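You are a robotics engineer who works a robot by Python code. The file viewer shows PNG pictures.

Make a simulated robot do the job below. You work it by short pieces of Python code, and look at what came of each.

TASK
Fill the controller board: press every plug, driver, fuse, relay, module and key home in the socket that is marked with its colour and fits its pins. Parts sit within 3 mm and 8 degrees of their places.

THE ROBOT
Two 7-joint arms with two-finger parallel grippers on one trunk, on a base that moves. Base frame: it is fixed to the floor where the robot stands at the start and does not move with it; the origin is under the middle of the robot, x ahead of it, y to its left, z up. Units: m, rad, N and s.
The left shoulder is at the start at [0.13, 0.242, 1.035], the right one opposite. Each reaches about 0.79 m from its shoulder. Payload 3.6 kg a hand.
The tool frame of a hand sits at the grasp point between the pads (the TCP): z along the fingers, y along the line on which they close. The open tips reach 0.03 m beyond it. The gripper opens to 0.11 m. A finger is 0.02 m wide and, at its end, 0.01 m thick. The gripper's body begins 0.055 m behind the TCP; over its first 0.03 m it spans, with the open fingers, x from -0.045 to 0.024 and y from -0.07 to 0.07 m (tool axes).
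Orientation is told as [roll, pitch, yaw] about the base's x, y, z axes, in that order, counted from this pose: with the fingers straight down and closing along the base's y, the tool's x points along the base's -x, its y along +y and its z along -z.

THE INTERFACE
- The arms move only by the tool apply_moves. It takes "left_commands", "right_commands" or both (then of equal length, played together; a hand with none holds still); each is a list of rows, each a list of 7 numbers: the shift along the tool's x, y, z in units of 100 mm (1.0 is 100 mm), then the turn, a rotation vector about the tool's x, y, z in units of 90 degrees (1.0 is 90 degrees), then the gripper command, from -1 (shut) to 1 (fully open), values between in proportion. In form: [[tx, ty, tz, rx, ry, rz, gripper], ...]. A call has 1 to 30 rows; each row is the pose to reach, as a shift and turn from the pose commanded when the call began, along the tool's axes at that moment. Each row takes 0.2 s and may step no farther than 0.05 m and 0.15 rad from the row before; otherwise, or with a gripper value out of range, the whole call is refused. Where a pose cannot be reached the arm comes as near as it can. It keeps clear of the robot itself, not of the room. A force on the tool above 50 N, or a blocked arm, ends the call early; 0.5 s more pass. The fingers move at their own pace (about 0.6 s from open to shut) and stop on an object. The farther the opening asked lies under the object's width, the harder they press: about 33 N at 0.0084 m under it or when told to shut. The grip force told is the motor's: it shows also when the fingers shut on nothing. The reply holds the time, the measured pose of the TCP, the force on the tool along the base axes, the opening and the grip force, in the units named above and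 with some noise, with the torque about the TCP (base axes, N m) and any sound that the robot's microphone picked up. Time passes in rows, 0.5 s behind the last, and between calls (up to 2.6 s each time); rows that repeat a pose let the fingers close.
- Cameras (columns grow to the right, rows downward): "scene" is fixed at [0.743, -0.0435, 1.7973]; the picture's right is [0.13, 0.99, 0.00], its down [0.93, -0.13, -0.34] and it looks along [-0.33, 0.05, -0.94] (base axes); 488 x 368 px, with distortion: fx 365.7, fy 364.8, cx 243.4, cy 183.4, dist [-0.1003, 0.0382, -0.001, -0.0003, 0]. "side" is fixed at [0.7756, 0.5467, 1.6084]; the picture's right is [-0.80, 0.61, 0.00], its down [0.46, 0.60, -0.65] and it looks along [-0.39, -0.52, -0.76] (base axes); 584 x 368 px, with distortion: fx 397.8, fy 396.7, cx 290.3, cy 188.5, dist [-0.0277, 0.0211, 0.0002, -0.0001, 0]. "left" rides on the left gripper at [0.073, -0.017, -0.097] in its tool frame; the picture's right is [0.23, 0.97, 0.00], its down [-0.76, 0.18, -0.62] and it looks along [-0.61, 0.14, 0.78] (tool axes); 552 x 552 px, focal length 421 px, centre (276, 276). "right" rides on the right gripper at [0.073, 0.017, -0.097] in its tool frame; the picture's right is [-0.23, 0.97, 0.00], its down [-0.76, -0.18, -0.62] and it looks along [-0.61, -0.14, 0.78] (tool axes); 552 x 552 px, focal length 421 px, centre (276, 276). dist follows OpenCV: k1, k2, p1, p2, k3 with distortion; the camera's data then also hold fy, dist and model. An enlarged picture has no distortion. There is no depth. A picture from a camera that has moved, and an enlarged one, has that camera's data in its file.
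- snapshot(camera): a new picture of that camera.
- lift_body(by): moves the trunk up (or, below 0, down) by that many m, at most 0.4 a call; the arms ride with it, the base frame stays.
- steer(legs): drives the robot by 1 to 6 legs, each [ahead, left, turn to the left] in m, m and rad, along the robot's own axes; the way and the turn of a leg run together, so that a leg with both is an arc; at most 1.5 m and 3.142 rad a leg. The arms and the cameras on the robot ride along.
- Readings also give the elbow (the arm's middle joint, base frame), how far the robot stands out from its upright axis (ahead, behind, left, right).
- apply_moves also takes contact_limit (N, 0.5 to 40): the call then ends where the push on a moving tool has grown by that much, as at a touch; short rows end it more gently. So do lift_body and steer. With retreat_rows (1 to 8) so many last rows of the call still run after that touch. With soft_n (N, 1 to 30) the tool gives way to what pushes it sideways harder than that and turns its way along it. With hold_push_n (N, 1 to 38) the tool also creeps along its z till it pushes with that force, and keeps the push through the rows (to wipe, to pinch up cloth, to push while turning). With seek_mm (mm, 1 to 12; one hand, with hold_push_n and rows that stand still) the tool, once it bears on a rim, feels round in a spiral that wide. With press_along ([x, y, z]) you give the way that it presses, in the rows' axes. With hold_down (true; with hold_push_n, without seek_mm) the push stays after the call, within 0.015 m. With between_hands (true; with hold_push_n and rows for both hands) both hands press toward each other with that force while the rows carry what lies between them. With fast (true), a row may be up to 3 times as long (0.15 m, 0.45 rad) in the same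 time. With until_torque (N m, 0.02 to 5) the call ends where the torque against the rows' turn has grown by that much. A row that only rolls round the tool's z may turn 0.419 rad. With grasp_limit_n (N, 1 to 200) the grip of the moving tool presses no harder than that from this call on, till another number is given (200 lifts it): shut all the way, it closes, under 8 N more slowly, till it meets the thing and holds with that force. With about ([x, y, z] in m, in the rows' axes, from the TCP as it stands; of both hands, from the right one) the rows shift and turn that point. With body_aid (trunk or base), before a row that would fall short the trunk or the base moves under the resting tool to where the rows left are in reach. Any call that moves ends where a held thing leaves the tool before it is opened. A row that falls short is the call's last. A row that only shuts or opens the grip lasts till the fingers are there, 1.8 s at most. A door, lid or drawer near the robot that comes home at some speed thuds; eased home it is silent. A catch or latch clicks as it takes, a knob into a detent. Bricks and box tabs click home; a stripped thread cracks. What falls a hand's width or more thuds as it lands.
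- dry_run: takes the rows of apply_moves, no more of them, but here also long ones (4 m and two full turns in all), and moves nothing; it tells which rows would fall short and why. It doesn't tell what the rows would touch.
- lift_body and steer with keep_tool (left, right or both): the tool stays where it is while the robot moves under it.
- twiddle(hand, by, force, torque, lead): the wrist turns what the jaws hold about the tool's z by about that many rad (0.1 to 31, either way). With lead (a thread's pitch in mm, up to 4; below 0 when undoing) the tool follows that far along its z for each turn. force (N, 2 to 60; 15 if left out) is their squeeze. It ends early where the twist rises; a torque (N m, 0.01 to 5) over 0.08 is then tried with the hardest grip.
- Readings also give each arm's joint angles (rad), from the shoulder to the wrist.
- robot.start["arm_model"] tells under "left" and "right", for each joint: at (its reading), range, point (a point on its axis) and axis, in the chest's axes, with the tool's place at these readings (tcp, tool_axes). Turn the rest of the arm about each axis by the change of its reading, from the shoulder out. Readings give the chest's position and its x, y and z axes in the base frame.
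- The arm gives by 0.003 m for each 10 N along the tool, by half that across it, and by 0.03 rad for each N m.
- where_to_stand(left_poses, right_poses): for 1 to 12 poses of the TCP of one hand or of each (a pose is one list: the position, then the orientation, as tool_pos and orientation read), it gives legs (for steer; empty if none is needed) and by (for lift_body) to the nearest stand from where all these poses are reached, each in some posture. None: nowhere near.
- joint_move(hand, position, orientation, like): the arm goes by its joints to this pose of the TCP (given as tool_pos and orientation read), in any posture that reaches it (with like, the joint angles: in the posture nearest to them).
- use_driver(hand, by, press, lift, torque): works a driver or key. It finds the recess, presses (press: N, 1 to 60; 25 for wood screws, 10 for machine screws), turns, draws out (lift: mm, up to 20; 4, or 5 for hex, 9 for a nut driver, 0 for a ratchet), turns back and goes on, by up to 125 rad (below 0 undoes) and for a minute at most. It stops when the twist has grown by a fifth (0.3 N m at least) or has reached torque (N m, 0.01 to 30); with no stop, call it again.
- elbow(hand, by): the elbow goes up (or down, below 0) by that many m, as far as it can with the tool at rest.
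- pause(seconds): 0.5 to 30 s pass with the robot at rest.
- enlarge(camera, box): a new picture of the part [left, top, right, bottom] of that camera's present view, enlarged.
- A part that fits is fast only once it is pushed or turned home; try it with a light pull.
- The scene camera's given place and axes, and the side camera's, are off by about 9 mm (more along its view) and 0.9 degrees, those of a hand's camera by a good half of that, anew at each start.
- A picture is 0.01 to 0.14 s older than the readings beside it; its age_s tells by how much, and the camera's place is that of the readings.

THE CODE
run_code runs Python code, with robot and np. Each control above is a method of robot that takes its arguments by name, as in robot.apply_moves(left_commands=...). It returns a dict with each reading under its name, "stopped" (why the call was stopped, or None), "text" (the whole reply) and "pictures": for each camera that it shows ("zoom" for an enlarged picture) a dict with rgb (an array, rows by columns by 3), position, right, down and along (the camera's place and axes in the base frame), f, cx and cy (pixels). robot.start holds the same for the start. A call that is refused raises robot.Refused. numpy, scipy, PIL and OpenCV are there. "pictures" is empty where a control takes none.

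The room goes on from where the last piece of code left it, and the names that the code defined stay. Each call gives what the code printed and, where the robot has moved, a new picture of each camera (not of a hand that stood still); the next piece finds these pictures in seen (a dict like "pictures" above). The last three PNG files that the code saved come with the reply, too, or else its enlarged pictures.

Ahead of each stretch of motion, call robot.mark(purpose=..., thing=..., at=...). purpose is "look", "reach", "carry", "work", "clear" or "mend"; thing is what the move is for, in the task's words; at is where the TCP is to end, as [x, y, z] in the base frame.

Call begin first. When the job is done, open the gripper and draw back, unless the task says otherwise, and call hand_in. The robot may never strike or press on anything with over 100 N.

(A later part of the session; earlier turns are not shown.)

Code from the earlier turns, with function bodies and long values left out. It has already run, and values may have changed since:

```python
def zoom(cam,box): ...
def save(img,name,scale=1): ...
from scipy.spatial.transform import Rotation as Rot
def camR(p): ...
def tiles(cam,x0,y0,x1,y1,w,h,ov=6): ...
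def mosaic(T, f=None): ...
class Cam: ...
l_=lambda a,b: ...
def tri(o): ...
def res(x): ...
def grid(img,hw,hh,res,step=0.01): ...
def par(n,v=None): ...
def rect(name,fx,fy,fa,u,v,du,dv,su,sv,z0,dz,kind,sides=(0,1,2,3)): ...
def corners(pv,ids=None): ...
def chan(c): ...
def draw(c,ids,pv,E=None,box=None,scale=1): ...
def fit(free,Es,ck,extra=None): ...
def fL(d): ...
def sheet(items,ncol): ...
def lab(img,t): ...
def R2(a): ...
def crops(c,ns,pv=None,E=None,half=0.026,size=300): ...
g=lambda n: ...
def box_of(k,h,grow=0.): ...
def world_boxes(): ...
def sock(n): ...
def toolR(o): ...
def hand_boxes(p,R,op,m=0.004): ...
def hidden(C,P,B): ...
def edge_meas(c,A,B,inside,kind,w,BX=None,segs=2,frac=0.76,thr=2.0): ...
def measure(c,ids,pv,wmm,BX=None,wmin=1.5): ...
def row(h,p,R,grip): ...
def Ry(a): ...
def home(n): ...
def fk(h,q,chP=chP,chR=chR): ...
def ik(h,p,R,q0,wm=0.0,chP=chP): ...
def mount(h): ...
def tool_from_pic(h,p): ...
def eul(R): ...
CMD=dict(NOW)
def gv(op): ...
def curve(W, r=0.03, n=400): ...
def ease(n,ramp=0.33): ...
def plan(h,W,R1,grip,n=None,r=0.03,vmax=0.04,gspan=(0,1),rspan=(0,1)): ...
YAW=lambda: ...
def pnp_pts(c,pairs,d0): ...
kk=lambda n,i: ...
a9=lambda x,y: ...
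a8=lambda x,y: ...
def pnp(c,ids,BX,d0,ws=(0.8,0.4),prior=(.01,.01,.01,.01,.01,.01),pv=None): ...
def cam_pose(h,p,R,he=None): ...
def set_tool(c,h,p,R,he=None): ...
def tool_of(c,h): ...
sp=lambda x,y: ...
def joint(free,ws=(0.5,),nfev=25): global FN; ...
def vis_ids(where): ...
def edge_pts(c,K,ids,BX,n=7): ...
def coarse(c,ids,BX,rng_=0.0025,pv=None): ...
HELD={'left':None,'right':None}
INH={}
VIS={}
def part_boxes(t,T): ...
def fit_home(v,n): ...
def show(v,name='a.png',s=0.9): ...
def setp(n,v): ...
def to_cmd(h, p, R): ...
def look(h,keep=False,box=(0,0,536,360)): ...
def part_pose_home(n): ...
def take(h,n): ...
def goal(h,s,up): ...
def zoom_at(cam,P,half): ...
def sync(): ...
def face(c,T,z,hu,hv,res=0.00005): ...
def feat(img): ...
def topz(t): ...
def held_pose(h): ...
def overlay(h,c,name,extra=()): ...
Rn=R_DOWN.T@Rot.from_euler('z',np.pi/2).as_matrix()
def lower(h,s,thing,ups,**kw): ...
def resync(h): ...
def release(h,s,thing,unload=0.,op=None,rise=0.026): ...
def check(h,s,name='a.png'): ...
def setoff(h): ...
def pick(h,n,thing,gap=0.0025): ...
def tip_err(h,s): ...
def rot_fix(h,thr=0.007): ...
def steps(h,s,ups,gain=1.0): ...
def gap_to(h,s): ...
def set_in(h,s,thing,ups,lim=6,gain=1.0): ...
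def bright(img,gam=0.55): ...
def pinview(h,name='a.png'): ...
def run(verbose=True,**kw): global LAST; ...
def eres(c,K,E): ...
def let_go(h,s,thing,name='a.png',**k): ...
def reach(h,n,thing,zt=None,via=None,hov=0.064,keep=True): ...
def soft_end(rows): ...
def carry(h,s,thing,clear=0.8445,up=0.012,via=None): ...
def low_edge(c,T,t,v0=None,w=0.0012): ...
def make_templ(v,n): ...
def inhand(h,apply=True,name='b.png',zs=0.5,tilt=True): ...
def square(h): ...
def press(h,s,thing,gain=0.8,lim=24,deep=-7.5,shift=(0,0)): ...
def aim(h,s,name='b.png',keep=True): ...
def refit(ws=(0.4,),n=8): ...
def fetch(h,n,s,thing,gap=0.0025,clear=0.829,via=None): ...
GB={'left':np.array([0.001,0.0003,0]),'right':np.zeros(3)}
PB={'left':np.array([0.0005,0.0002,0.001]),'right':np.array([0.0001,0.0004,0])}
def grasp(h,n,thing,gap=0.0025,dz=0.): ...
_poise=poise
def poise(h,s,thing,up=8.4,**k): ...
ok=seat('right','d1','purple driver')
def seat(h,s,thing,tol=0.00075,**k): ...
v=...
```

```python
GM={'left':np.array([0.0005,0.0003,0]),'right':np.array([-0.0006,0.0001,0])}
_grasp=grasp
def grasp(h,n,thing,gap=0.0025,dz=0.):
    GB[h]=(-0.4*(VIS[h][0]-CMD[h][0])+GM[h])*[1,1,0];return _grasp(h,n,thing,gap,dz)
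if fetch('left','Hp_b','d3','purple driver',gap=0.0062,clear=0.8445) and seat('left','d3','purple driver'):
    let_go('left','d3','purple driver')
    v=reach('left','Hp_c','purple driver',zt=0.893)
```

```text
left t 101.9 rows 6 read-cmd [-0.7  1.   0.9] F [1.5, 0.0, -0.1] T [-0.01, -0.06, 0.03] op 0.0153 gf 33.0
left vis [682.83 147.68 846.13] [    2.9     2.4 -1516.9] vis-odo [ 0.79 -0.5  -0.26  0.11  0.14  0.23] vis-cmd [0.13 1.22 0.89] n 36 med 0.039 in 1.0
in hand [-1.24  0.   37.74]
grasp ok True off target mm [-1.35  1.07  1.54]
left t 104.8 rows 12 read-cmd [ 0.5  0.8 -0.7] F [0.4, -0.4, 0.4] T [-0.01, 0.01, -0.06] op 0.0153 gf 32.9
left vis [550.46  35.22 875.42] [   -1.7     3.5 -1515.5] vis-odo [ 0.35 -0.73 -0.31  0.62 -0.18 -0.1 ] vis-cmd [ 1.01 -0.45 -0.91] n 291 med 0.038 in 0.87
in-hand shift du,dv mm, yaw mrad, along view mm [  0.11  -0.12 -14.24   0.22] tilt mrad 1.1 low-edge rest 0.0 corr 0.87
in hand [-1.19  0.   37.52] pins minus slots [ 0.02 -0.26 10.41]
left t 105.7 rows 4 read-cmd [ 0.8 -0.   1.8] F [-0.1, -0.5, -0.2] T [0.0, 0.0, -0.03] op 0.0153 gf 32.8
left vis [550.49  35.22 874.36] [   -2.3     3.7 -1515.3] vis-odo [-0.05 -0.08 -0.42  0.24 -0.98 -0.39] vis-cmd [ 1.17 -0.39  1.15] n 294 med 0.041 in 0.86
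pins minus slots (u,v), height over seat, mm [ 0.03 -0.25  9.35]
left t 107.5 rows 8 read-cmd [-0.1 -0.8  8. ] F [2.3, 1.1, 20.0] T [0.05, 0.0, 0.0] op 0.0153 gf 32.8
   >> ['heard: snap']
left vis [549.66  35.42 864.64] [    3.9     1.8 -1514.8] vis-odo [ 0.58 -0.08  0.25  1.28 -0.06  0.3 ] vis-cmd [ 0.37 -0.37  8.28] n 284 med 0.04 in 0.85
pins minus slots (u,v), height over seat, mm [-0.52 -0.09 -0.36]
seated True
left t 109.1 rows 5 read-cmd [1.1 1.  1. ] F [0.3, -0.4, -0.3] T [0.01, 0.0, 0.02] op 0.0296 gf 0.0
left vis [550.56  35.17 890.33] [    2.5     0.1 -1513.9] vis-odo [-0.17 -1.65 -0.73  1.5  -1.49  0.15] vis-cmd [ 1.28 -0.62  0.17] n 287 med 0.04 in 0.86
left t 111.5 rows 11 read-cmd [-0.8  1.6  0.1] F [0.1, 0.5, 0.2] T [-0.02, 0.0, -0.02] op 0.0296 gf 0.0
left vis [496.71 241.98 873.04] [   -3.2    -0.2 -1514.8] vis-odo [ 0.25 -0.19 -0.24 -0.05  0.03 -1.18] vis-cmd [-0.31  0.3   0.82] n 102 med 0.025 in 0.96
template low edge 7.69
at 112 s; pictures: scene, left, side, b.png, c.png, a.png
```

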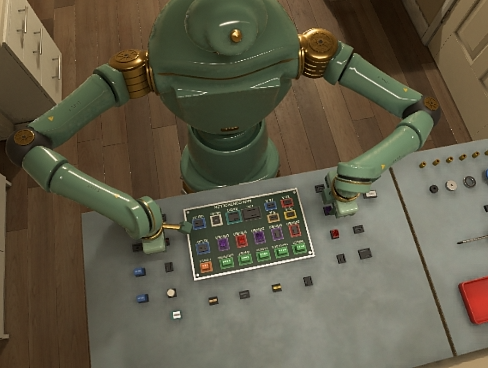

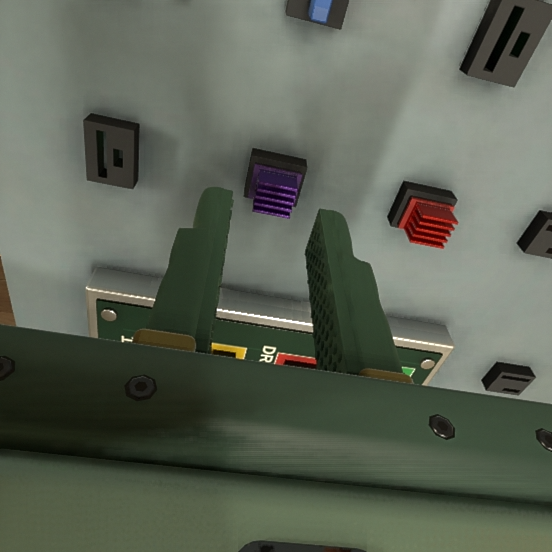

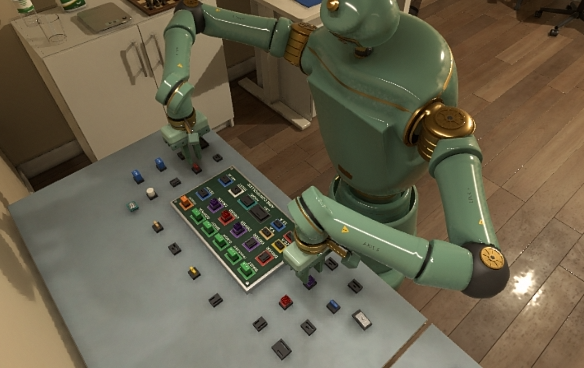

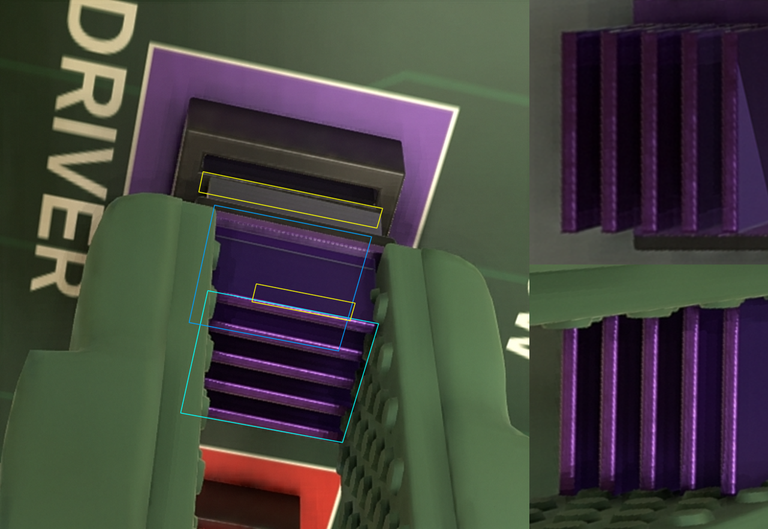

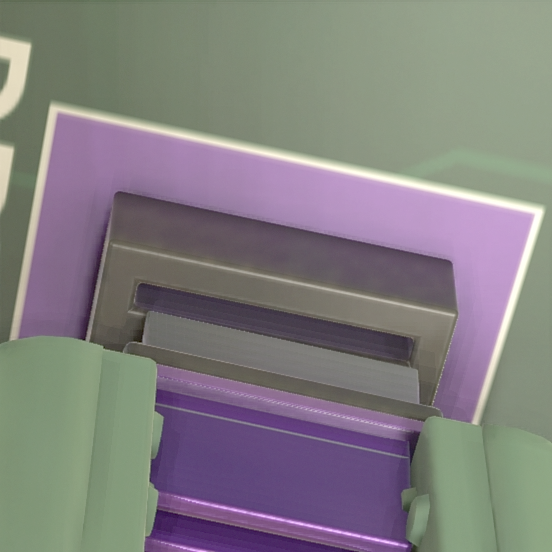

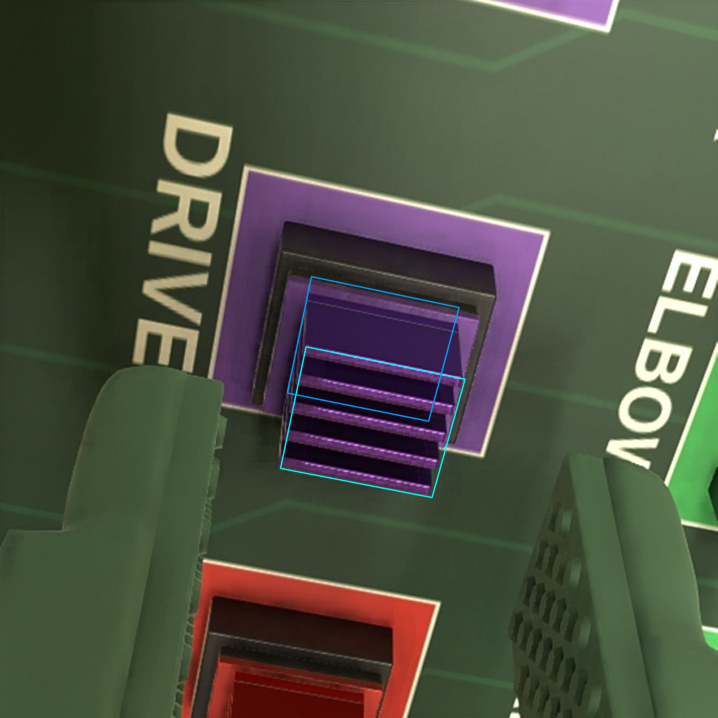

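```python
if fetch('left','Hp_c','d4','purple driver',gap=0.0062,clear=0.829) and seat('left','d4','purple driver'):
    let_go('left','d4','purple driver')
    v=reach('left','Hr_a','red driver',zt=0.893)
```

```text
left t 113.3 rows 6 read-cmd [-0.5 -0.1  0.8] F [1.0, 0.7, 1.0] T [0.05, -0.04, -0.05] op 0.0149 gf 33.2
left vis [497.38 240.1  844.97] [   -4.     -0.9 -1505.5] vis-odo [-0.03 -0.21 -0.25  0.53 -0.75 -1.25] vis-cmd [-0.6  -0.49  0.88] n 76 med 0.03 in 0.95
in hand [ 0.94  0.   36.58]
grasp ok True off target mm [-0.91 -0.97  0.39]
left t 115.9 rows 11 read-cmd [0.2 1.8 1.9] F [0.8, -0.3, -0.1] T [-0.02, 0.01, 0.02] op 0.0148 gf 33.5
left vis [548.23  84.59 875.51] [   -1.9     3.8 -1514.2] vis-odo [ 0.57 -0.22 -0.24  0.31 -1.14  1.21] vis-cmd [1.47 1.1  0.34] n 342 med 0.045 in 0.9
in-hand shift du,dv mm, yaw mrad, along view mm [-0.09 -0.2  -6.55  3.54] tilt mrad 55.7 low-edge rest 0.04 corr 0.83
in hand [ 3.89 -0.   33.03] pins minus slots [ 0.68  4.59 15.02]
at 116 s; pictures: scene, left, side, b.png
```

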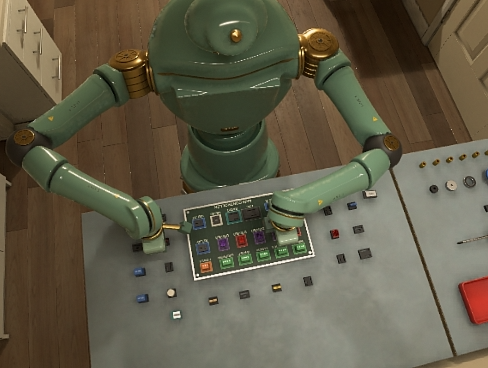

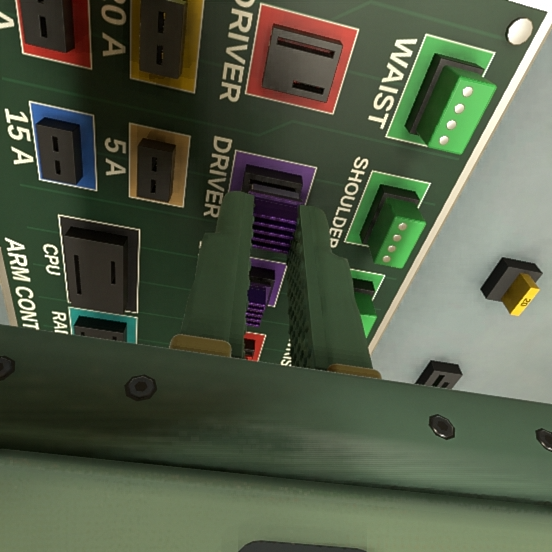

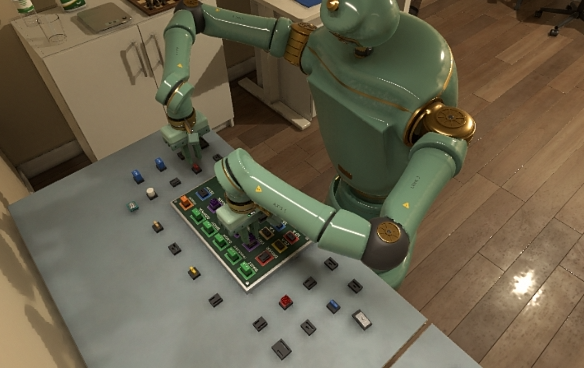

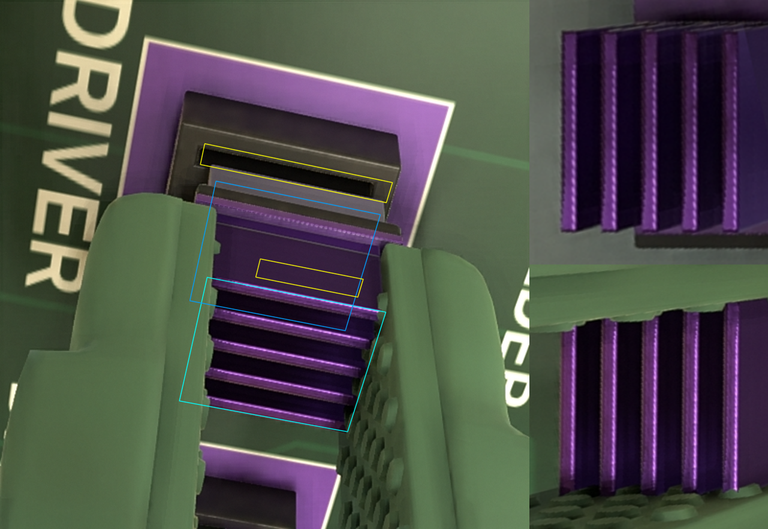

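```python
_low=low_edge
def low_edge(c,T,t,v0=None,w=0.0012): return _low(c,T,t,v0,min(w,0.0005) if (t=='driver' and v0 is not None) else w)
INH['left']=(np.array([0.00094,0,0.03658]),Rn)
v,e=aim('left','d4',keep=False)
```

```text
left vis [548.22  84.59 875.51] [   -1.8     3.8 -1514.2] vis-odo [ 0.56 -0.22 -0.24  0.34 -1.18  1.22] vis-cmd [1.47 1.1  0.34] n 342 med 0.045 in 0.91
in-hand shift du,dv mm, yaw mrad, along view mm [-0.25 -0.19 -7.37  0.02] tilt mrad -4.5 low-edge rest 0.0 corr 0.88
in hand [ 0.68 -0.   36.56] pins minus slots [ 0.66  1.01 11.48]
at 116 s; pictures: b.png
```

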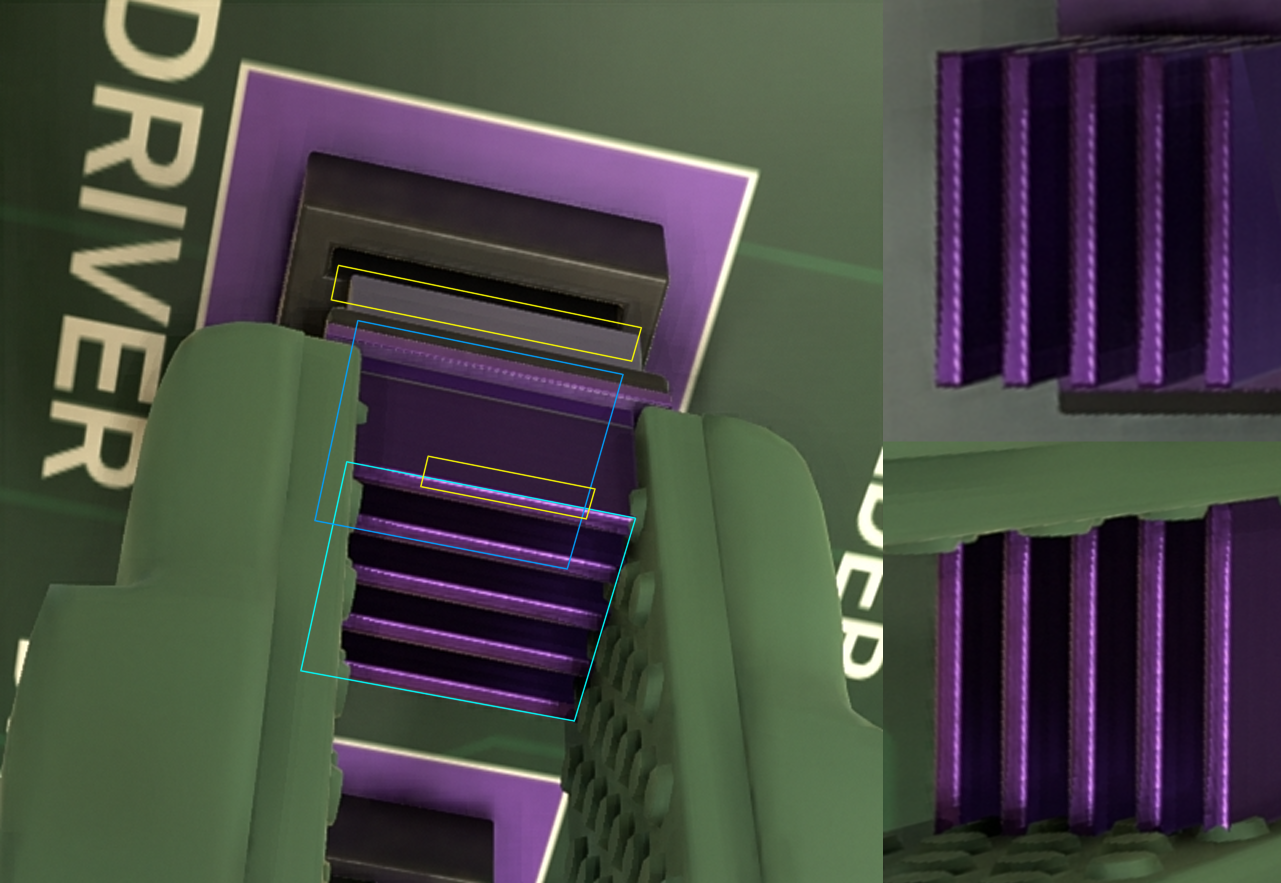

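```python
_fetch=fetch
def fetch(h,n,s,thing,**k):
    ok=_fetch(h,n,s,thing,**k);tl=np.linalg.norm(Rot.from_matrix(INH[h][1]@Rn.T).as_rotvec());return ok and tl<0.022
if seat('left','d4','purple driver'):
    let_go('left','d4','purple driver')
    v=reach('left','Hr_a','red driver',zt=0.893)
```

```text
left t 116.8 rows 4 read-cmd [0.5 0.9 0.4] F [-0.4, 2.0, 0.1] T [0.12, -0.01, 0.0] op 0.0148 gf 32.8
left vis [547.41  83.21 871.31] [   -0.9     7.  -1513.1] vis-odo [-0.1   0.19 -0.94 -0.09 -0.73 -0.75] vis-cmd [1.33 1.01 0.31] n 330 med 0.05 in 0.88
pins minus slots (u,v), height over seat, mm [-0.19 -0.19  7.27]
left t 118.4 rows 7 read-cmd [0.3 1.3 7.8] F [0.7, 6.3, 17.5] T [0.24, 0.03, 0.02] op 0.0148 gf 33.4
   >> ['heard: snap']
left vis [546.9   83.14 863.73] [    5.2     8.5 -1513.1] vis-odo [-0.08 -0.18 -0.2   0.18 -0.75 -0.2 ] vis-cmd [0.69 0.8  7.5 ] n 324 med 0.056 in 0.87
pins minus slots (u,v), height over seat, mm [-0.44 -0.16 -0.3 ]
seated True
left t 120.1 rows 5 read-cmd [-2.  -0.3 -1.6] F [0.1, 0.0, 0.2] T [0.02, 0.0, -0.02] op 0.0301 gf 0.1
left vis [545.21  81.98 887.47] [    1.5     0.4 -1512.5] vis-odo [ 0.35 -0.21 -0.09  0.64 -0.96  0.68] vis-cmd [-1.   -0.35 -1.59] n 339 med 0.045 in 0.91
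left t 122.0 rows 9 read-cmd [-1.   1.7 -2. ] F [0.6, 0.0, 0.4] T [0.01, -0.04, -0.02] op 0.0301 gf 0.1
left vis [568.46 247.5  873.34] [    0.7    -1.1 -1513.6] vis-odo [ 0.05  0.34  0.37  0.16 -0.21 -0.3 ] vis-cmd [-0.74  2.05 -0.63] n 80 med 0.019 in 1.0
template low edge 7.71
at 122 s; pictures: scene, left, side, c.png, a.png
```

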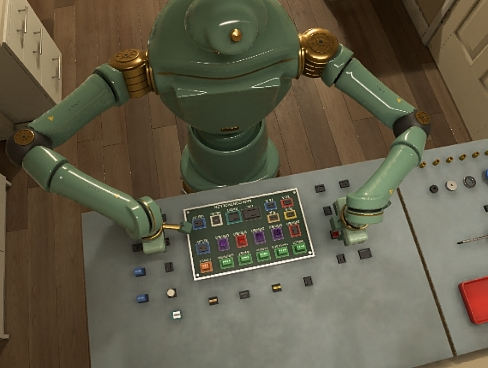

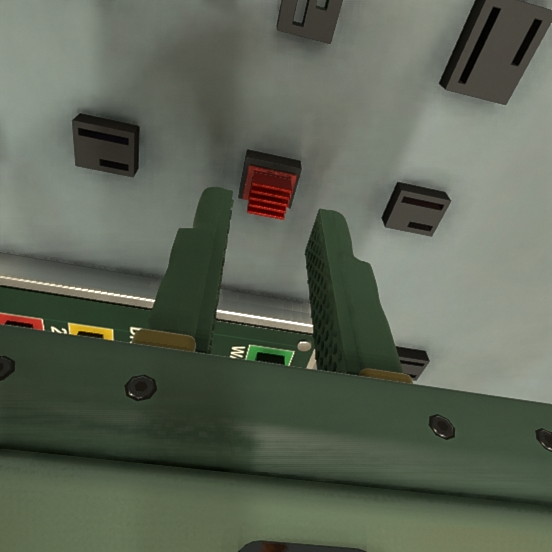

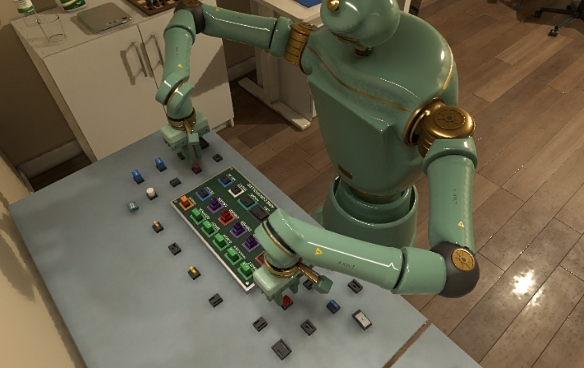

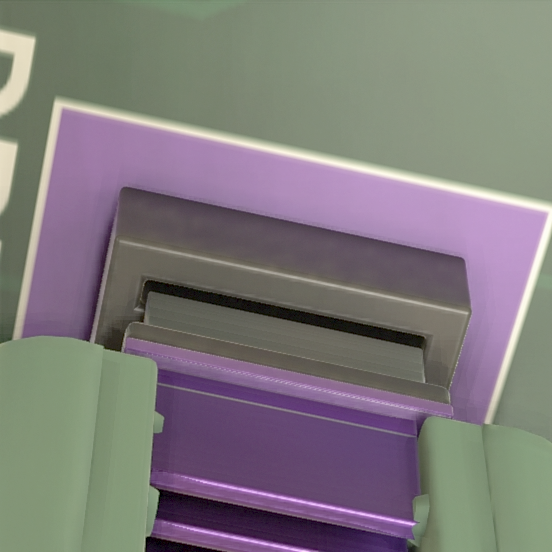

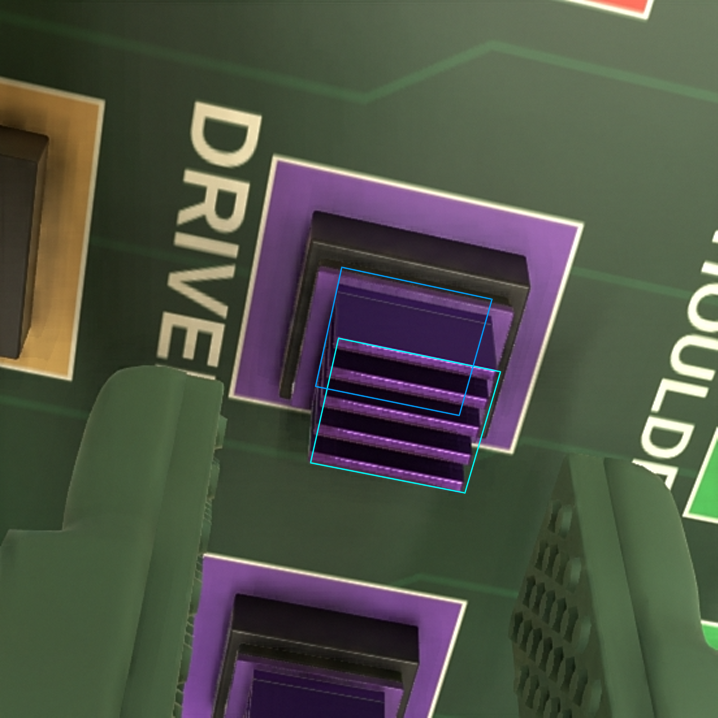

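```python
if fetch('left','Hr_a','d5','red driver',gap=0.0062,clear=0.829) and seat('left','d5','red driver'):
    let_go('left','d5','red driver')
    v=reach('left','Hf20','yellow 20 A fuse',zt=0.893)
```

```text
left t 123.8 rows 6 read-cmd [-1.4  1.8  0.4] F [0.8, -0.6, 0.0] T [0.02, 0.01, -0.05] op 0.0148 gf 32.9
left vis [567.77 244.59 845.55] [   -0.6     0.6 -1514.6] vis-odo [ 0.53 -1.21 -0.43 -0.21 -0.57 -0.27] vis-cmd [-0.37  1.02 -0.14] n 57 med 0.011 in 1.0
in hand [ 0.46  0.   37.16]
grasp ok True off target mm [-0.42 -0.51  0.96]
left t 125.9 rows 9 read-cmd [-0.3  0.5  1.3] F [-0.3, 0.7, 0.2] T [-0.01, 0.0, -0.05] op 0.0148 gf 32.8
left vis [545.64 133.36 877.55] [    0.3    -0.1 -1513.9] vis-odo [ 0.54  0.08  0.11  0.05 -0.68  0.4 ] vis-cmd [0.56 0.14 0.77] n 197 med 0.026 in 0.97
in-hand shift du,dv mm, yaw mrad, along view mm [-0.07 -0.27  0.5   0.17] tilt mrad 0.0 low-edge rest 0.0 corr 0.88
in hand [ 0.3  -0.   36.99] pins minus slots [ 1.01 -0.67 13.08]
left t 126.9 rows 4 read-cmd [-0.1  0.2  0.3] F [-0.4, -0.4, 1.2] T [-0.01, -0.02, 0.0] op 0.0148 gf 33.1
left vis [544.41 133.79 871.22] [   -1.1     1.2 -1514.1] vis-odo [ 0.2   0.83 -0.03  0.07 -0.94  0.42] vis-cmd [0.42 0.29 0.22] n 177 med 0.026 in 0.98
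pins minus slots (u,v), height over seat, mm [-0.25 -0.11  6.75]
left t 128.6 rows 7 read-cmd [-1.1  0.   7.2] F [0.5, 3.4, 14.0] T [0.13, -0.02, -0.01] op 0.0148 gf 32.9
   >> ['heard: snap']
left vis [544.7  133.77 864.04] [    5.5     1.5 -1513.6] vis-odo [ 0.91 -0.28 -0.19  0.02 -0.93 -1.05] vis-cmd [0.54 0.18 7.29] n 164 med 0.031 in 0.98
pins minus slots (u,v), height over seat, mm [ 0.32 -0.14 -0.43]
seated True
left t 130.2 rows 5 read-cmd [ 1.8  0.1 -2.2] F [-0.6, 0.2, 0.4] T [0.01, 0.01, 0.0] op 0.0296 gf 0.1
left vis [544.72 132.83 886.57] [   -3.5     4.2 -1513.8] vis-odo [-0.6  -0.68  0.12 -0.16 -0.65 -0.14] vis-cmd [ 0.56 -0.76 -1.64] n 212 med 0.031 in 0.98
left t 132.2 rows 9 read-cmd [-0.7 -1.5 -0.8] F [0.3, 0.9, 0.0] T [0.01, 0.01, -0.01] op 0.0178 gf 0.0
left vis [689.28  59.6  872.66] [    1.1     3.  -1513.3] vis-odo [ 0.77 -0.46 -0.05  0.32 -0.32  0.62] vis-cmd [ 0.6  -1.18 -1.37] n 97 med 0.033 in 0.92
template low edge 9.19
at 132 s; pictures: scene, left, side, b.png, c.png, a.png
```

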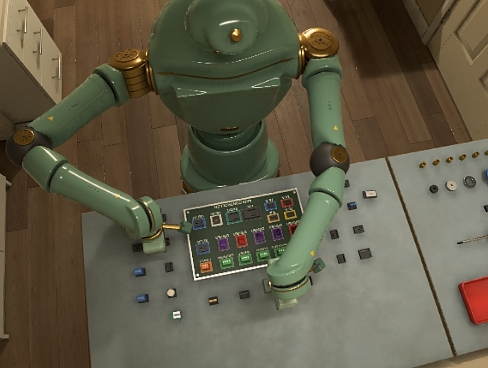

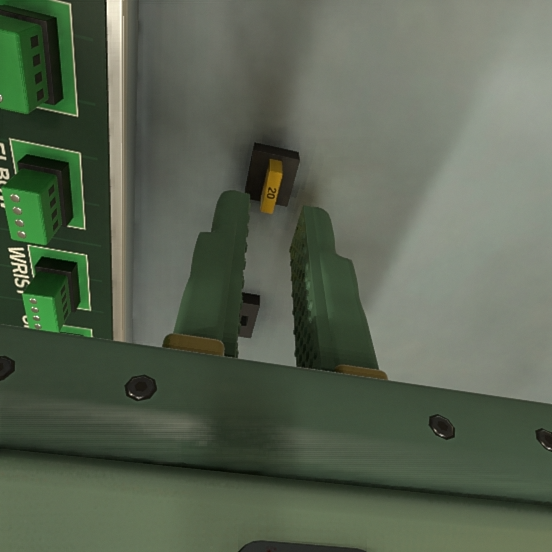

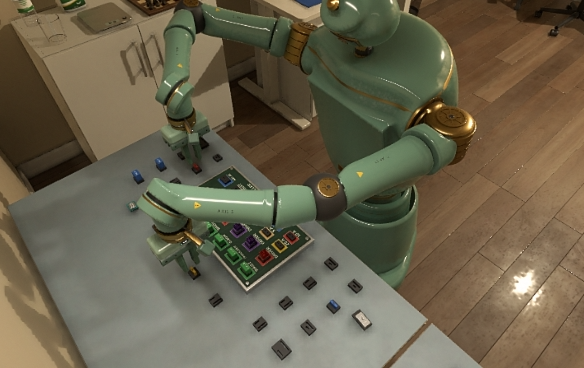

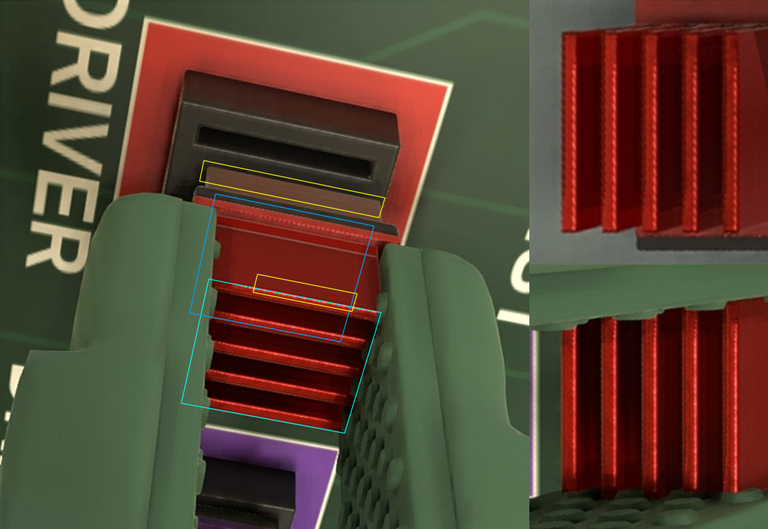

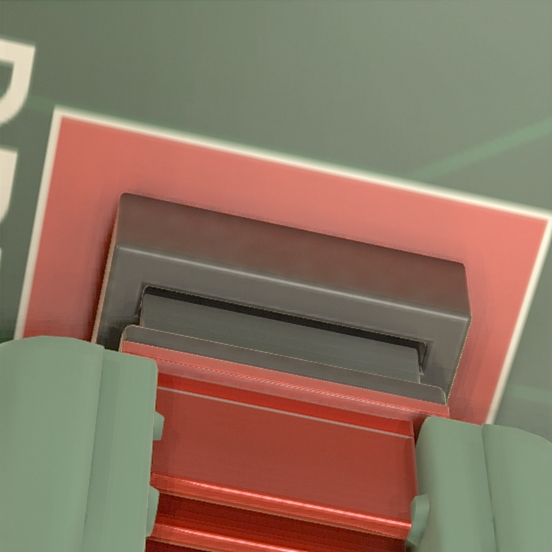

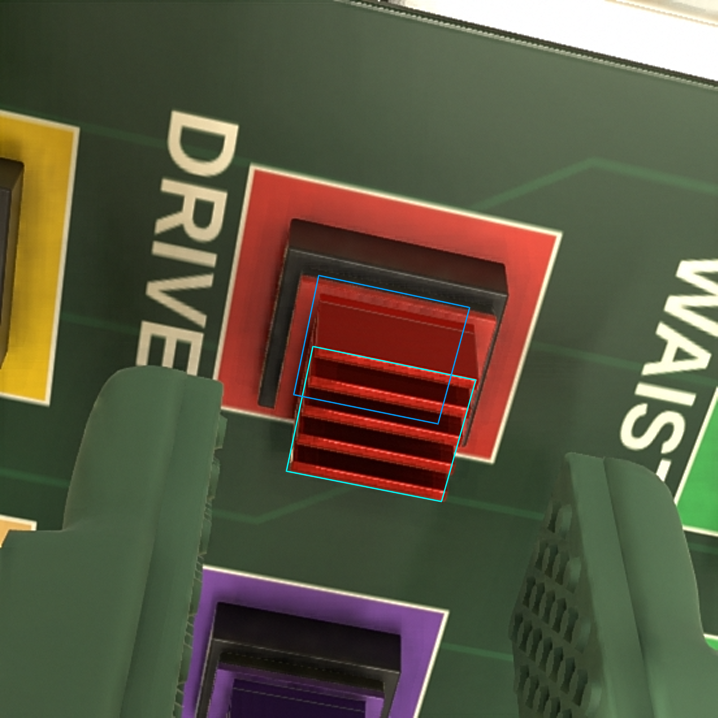

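```python
def poise(h,s,thing,up=8.3,**k):
    if h=='left': PB[h][2]=np.clip(0.0004-(VIS[h][0]-CMD[h][0])[2],-0.0005,0.0015)
    return _poise(h,s,thing,up,**k)
ok=fetch('left','Hf20','f20','yellow 20 A fuse',gap=0.0028,clear=0.8445);print(ok)
if HELD['left'] and LAST['left_tool_pos'][2]>0.86: pinview('left','c.png')
```

```text
left t 134.0 rows 6 read-cmd [1.4 1.4 0.7] F [0.1, 0.0, -0.5] T [-0.01, -0.01, 0.03] op 0.0042 gf 33.4
left vis [689.28  60.96 842.92] [   -0.7    -1.1 -1508.9] vis-odo [-0.48 -0.21  0.13  0.31  0.24  0.4 ] vis-cmd [0.9  0.55 0.23] n 39 med 0.039 in 0.9
in hand [-0.91  0.   34.54]
grasp ok True off target mm [0.04 0.95 1.74]
left t 136.8 rows 13 read-cmd [-2.1  0.1  0.3] F [0.4, -0.9, 0.9] T [0.0, 0.02, 0.02] op 0.0042 gf 33.2
left vis [496.55 131.43 874.37] [   -1.3    -1.9 -1508.5] vis-odo [ 0.18  0.24 -0.   -0.58 -0.36  0.1 ] vis-cmd [-1.47  0.34  0.58] n 127 med 0.034 in 0.91
in-hand shift du,dv mm, yaw mrad, along view mm [ 0.13 -0.95 -2.05  0.66] tilt mrad 5.9 low-edge rest 0.0 corr 0.73
in hand [-1.36  0.   33.88] pins minus slots [-2.17  0.56 13.01]
True
at 137 s; pictures: scene, left, side, b.png, c.png
```

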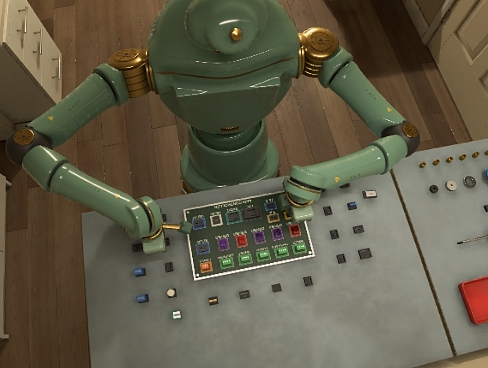

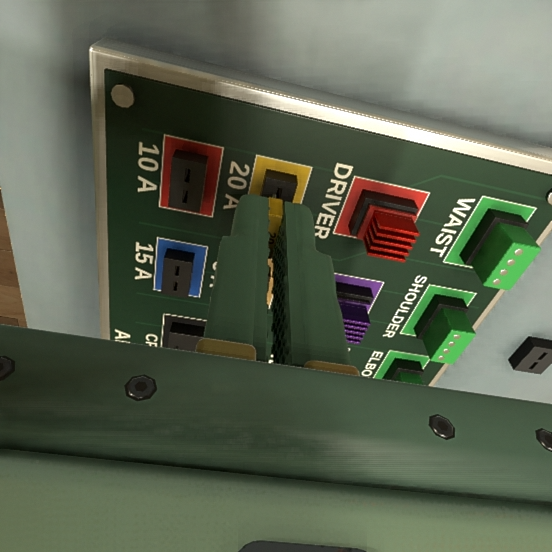

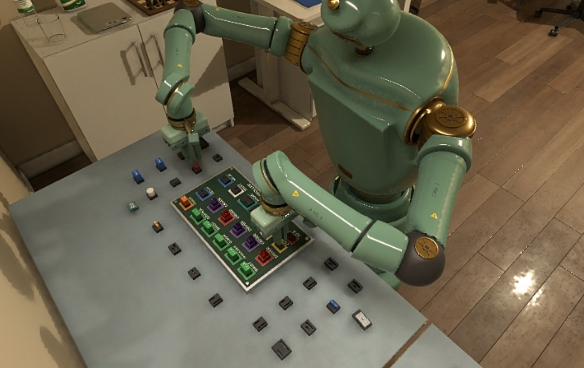

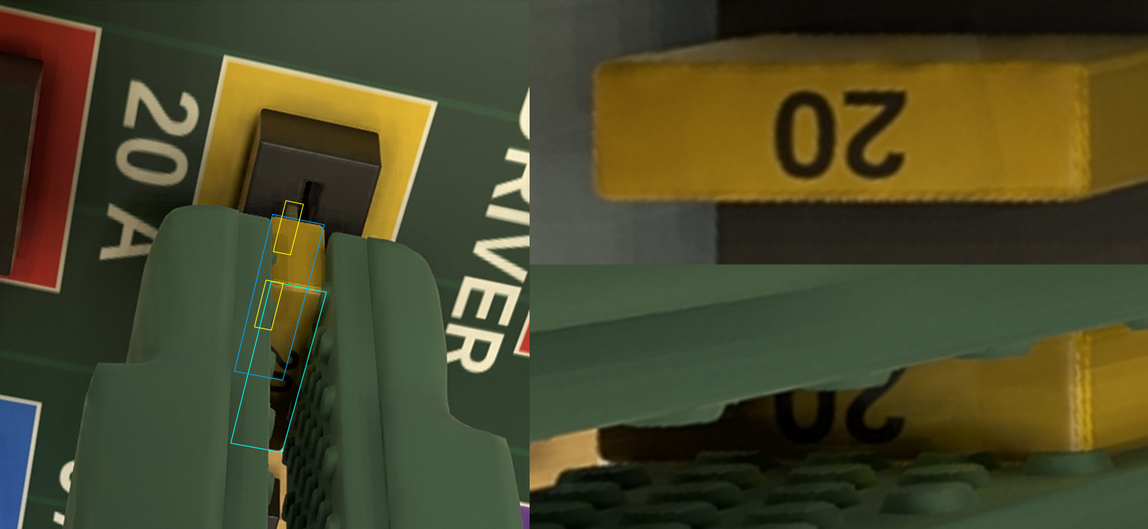

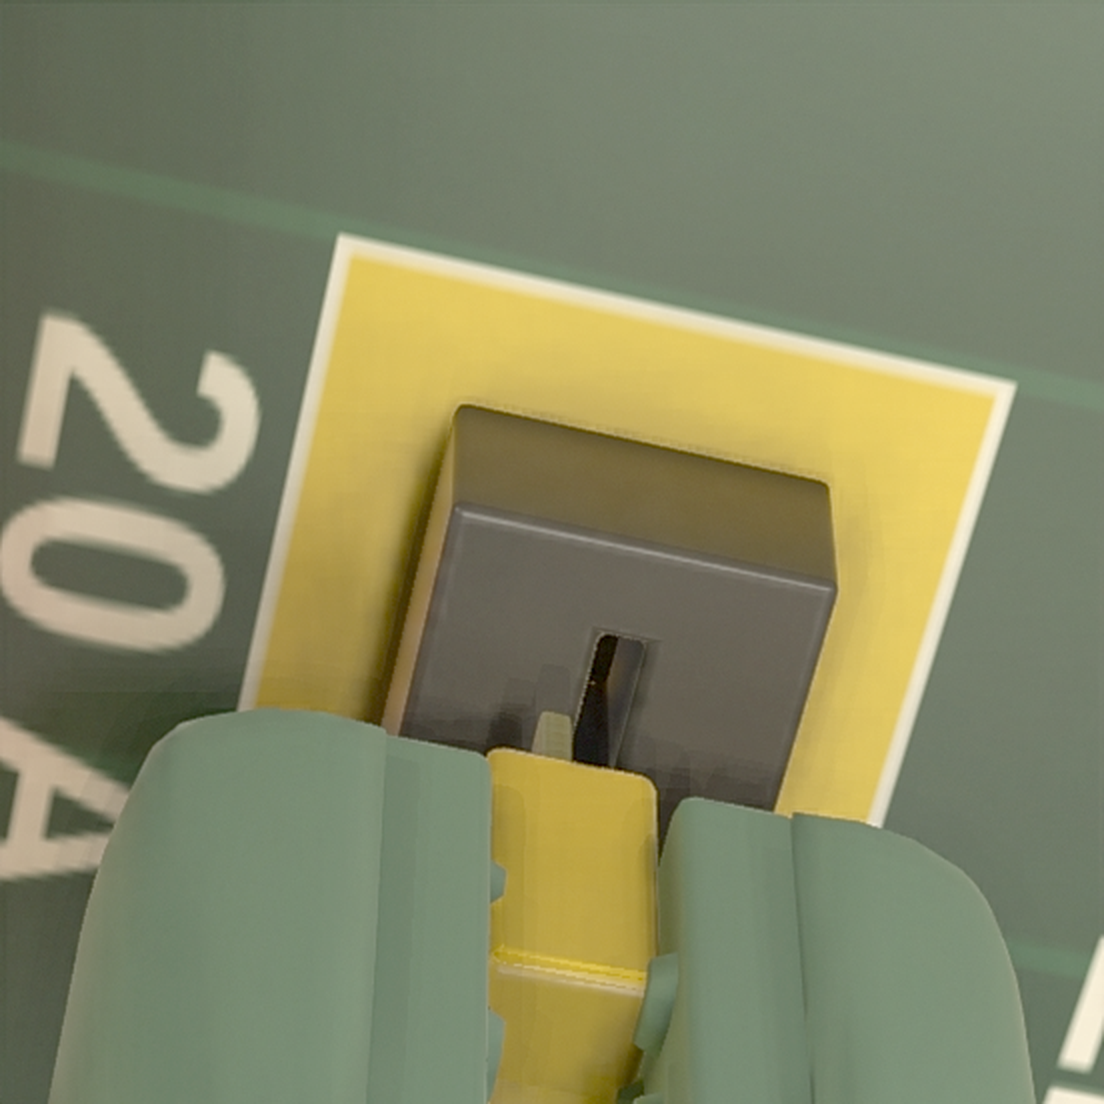

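```python
if seat('left','f20','yellow 20 A fuse'):
    let_go('left','f20','yellow 20 A fuse')
    v=reach('left','Hf15','blue 15 A fuse',zt=0.89)
```

```text
left t 138.1 rows 4 read-cmd [ 0.6 -0.7  0. ] F [0.2, -0.4, -0.9] T [0.0, 0.0, 0.0] op 0.0042 gf 32.5
left vis [501.03 129.97 869.84] [   -1.4    -3.3 -1508.7] vis-odo [ 0.65  0.36  0.67 -0.2  -0.33 -0.12] vis-cmd [ 1.02 -0.42  0.58] n 121 med 0.03 in 0.96
pins minus slots (u,v), height over seat, mm [ 2.21 -1.22  8.49]
left t 139.1 rows 3 read-cmd [-1.  -0.2  0.9] F [0.9, 0.5, 0.7] T [-0.01, -0.04, -0.01] op 0.0042 gf 32.6
left vis [498.68 131.33 869.32] [    0.4    -2.2 -1508.4] vis-odo [ 1.72  0.11 -0.55 -0.26 -0.62 -0.89] vis-cmd [ 0.96 -0.15  0.75] n 116 med 0.029 in 0.94
pins minus slots (u,v), height over seat, mm [0.02 0.31 7.97]
left t 141.0 rows 8 read-cmd [ 1.5 -0.6  7.8] F [0.8, 2.3, 21.4] T [0.06, -0.03, -0.01] op 0.0042 gf 32.8
   >> ['heard: snap']
left vis [498.5  130.65 861.22] [    6.8    -2.6 -1508.5] vis-odo [-0.73 -0.66 -0.18 -0.42  0.29 -0.46] vis-cmd [ 0.77 -0.61  8.12] n 107 med 0.037 in 0.93
pins minus slots (u,v), height over seat, mm [ 0.06 -0.36 -0.14]
seated True
left t 142.6 rows 5 read-cmd [ 0.5 -0.2 -1.4] F [0.0, 0.4, 0.0] T [0.03, 0.01, 0.01] op 0.018 gf 0.0
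left vis [498.05 131.63 886.92] [    4.7    -2.9 -1508.4] vis-odo [-0.03  0.15 -0.02 -0.15 -0.    0.35] vis-cmd [ 0.33  0.38 -0.53] n 121 med 0.024 in 0.99
left t 145.0 rows 10 read-cmd [1.7 0.5 2.7] F [0.8, 0.3, 0.4] T [0.01, -0.01, -0.03] op 0.018 gf 0.1
left vis [494.78 313.4  874.36] [   -4.1    -3.3 -1518.1] vis-odo [-0.71 -0.49 -0.86  0.19 -1.45 -0.69] vis-cmd [ 1.15 -0.44  1.44] n 104 med 0.043 in 0.95
template low edge 9.23
at 145 s; pictures: scene, left, side, c.png, a.png
```

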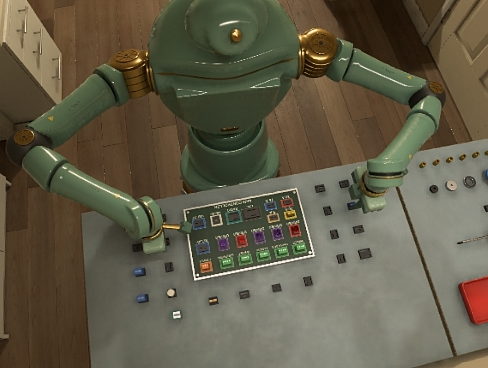

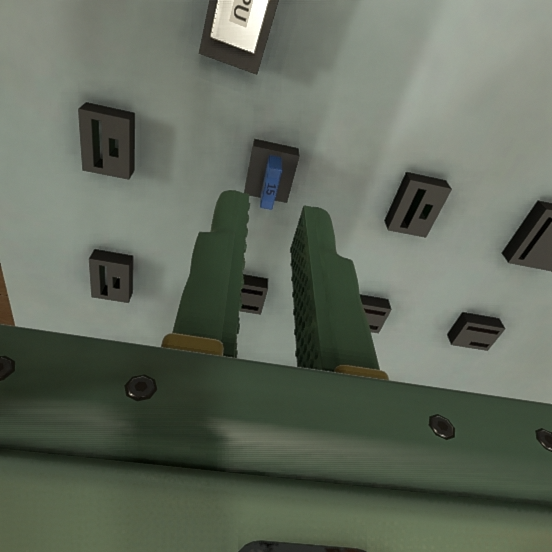

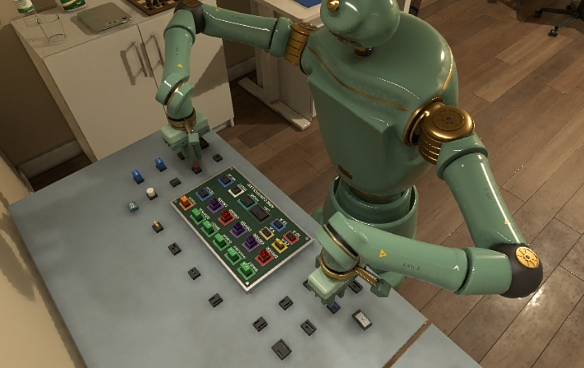

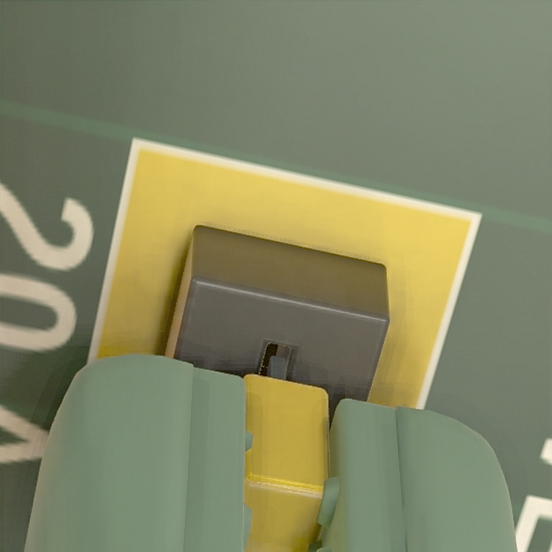

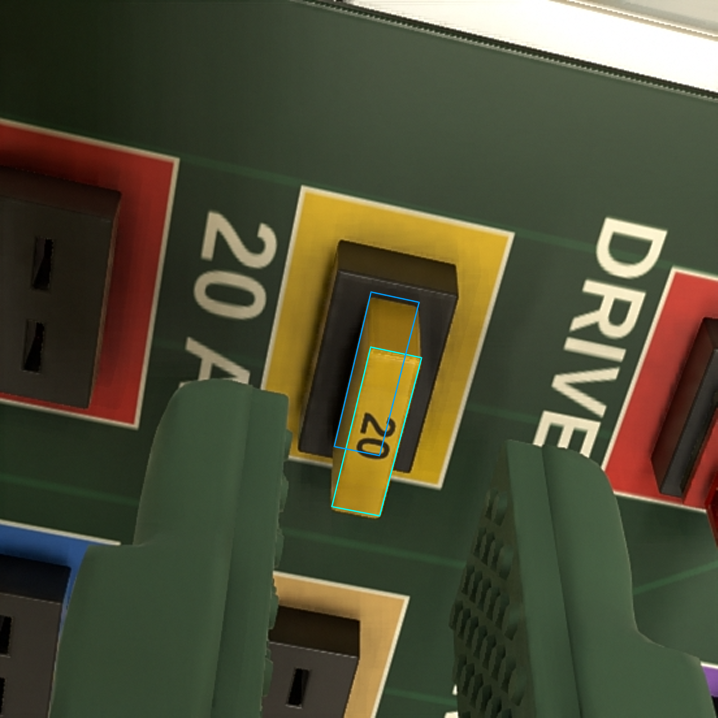

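```python
def poise(h,s,thing,up=8.3,**k):
    o=VIS[h][0]-CMD[h][0]
    if h=='left': PB[h]=np.array([np.clip(o[0],0.0001,0.0017)-o[0],np.clip(o[1],-0.0003,0.0011)-o[1],np.clip(0.0004-o[2],-0.0005,0.0015)])
    else: PB[h]=np.array([np.clip(o[0],-0.0014,0.0003)-o[0],np.clip(o[1]+0.0002,-0.0002,0.0012)-o[1],np.clip(-0.0022-o[2],-0.0005,0.0015)])
    return _poise(h,s,thing,up,**k)
if fetch('left','Hf15','f15','blue 15 A fuse',gap=0.0025,clear=0.835) and seat('left','f15','blue 15 A fuse'):
    let_go('left','f15','blue 15 A fuse')
    v=reach('left','Mcpu','CPU module',zt=0.888,hov=0.052)
```

```text
left t 146.8 rows 6 read-cmd [ 0.2 -0.2  1.1] F [1.7, -0.6, 1.8] T [0.01, -0.06, -0.03] op 0.0042 gf 32.7
left vis [493.04 312.97 841.66] [   -1.7     4.9 -1508.8] vis-odo [-0.52 -0.68 -0.21  1.04 -0.42 -0.6 ] vis-cmd [ 0.27 -1.21  1.23] n 74 med 0.032 in 0.97
in hand [ 1.02  0.   33.27]
grasp ok True off target mm [-0.92 -1.24  0.77]
left t 149.8 rows 14 read-cmd [ 0.2 -0.1 -0.3] F [0.7, -0.4, 0.0] T [-0.04, -0.01, 0.02] op 0.0041 gf 32.3
left vis [465.64  77.99 872.28] [    3.4    -1.5 -1509.1] vis-odo [-0.09 -0.2   0.29  0.02 -0.19  1.16] vis-cmd [ 0.7  -0.37  0.76] n 202 med 0.04 in 0.92
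in-hand shift du,dv mm, yaw mrad, along view mm [-0.05  0.03  0.13  0.48] tilt mrad -3.5 low-edge rest -0.02 corr 0.64
in hand [ 1.31 -0.   32.79] pins minus slots [ 0.04 -0.36 12.02]
left t 150.9 rows 4 read-cmd [0.4 0.3 0.4] F [-1.5, -0.1, 0.9] T [-0.02, 0.03, 0.03] op 0.0041 gf 32.7
left vis [465.72  78.2  868.2 ] [    0.3    -1.1 -1509.1] vis-odo [ 0.31 -0.31 -0.52 -0.31 -0.63  0.25] vis-cmd [ 0.83 -0.44  0.03] n 200 med 0.039 in 0.93
pins minus slots (u,v), height over seat, mm [ 0.01 -0.15  7.93]
left t 152.8 rows 8 read-cmd [ 0.5 -1.3  7.6] F [0.0, 5.1, 21.2] T [0.21, 0.0, 0.03] op 0.0041 gf 33.3
   >> ['heard: snap']
left vis [465.42  77.8  860.16] [   10.      2.5 -1508.9] vis-odo [-0.45 -0.07 -0.48 -0.46 -0.68  0.88] vis-cmd [ 0.55 -0.93  7.42] n 185 med 0.042 in 0.93
pins minus slots (u,v), height over seat, mm [ 0.07 -0.38 -0.1 ]
seated True
left t 154.3 rows 5 read-cmd [-1.3  0.3  1.1] F [0.1, 0.6, 0.5] T [-0.02, 0.02, -0.01] op 0.0183 gf 0.2
left vis [465.06  78.5  886.75] [   -0.7    -4.3 -1508.8] vis-odo [ 0.58 -0.2  -0.98 -0.2  -1.08 -0.07] vis-cmd [ 0.18 -0.23 -0.25] n 217 med 0.035 in 0.94
left t 157.3 rows 14 read-cmd [-0.2  1.   2.7] F [0.2, -0.2, -0.3] T [-0.01, -0.03, 0.02] op 0.034 gf 0.0
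left vis [467.73 373.47 863.53] [   -2.1    -1.5 -1617.9] vis-odo [ 0.11  0.1  -0.27  0.25  0.02  0.59] vis-cmd [-0.22  0.23  2.89] n 35 med 0.048 in 0.91
template low edge 20.66
at 157 s; pictures: scene, left, side, b.png, c.png, a.png
```

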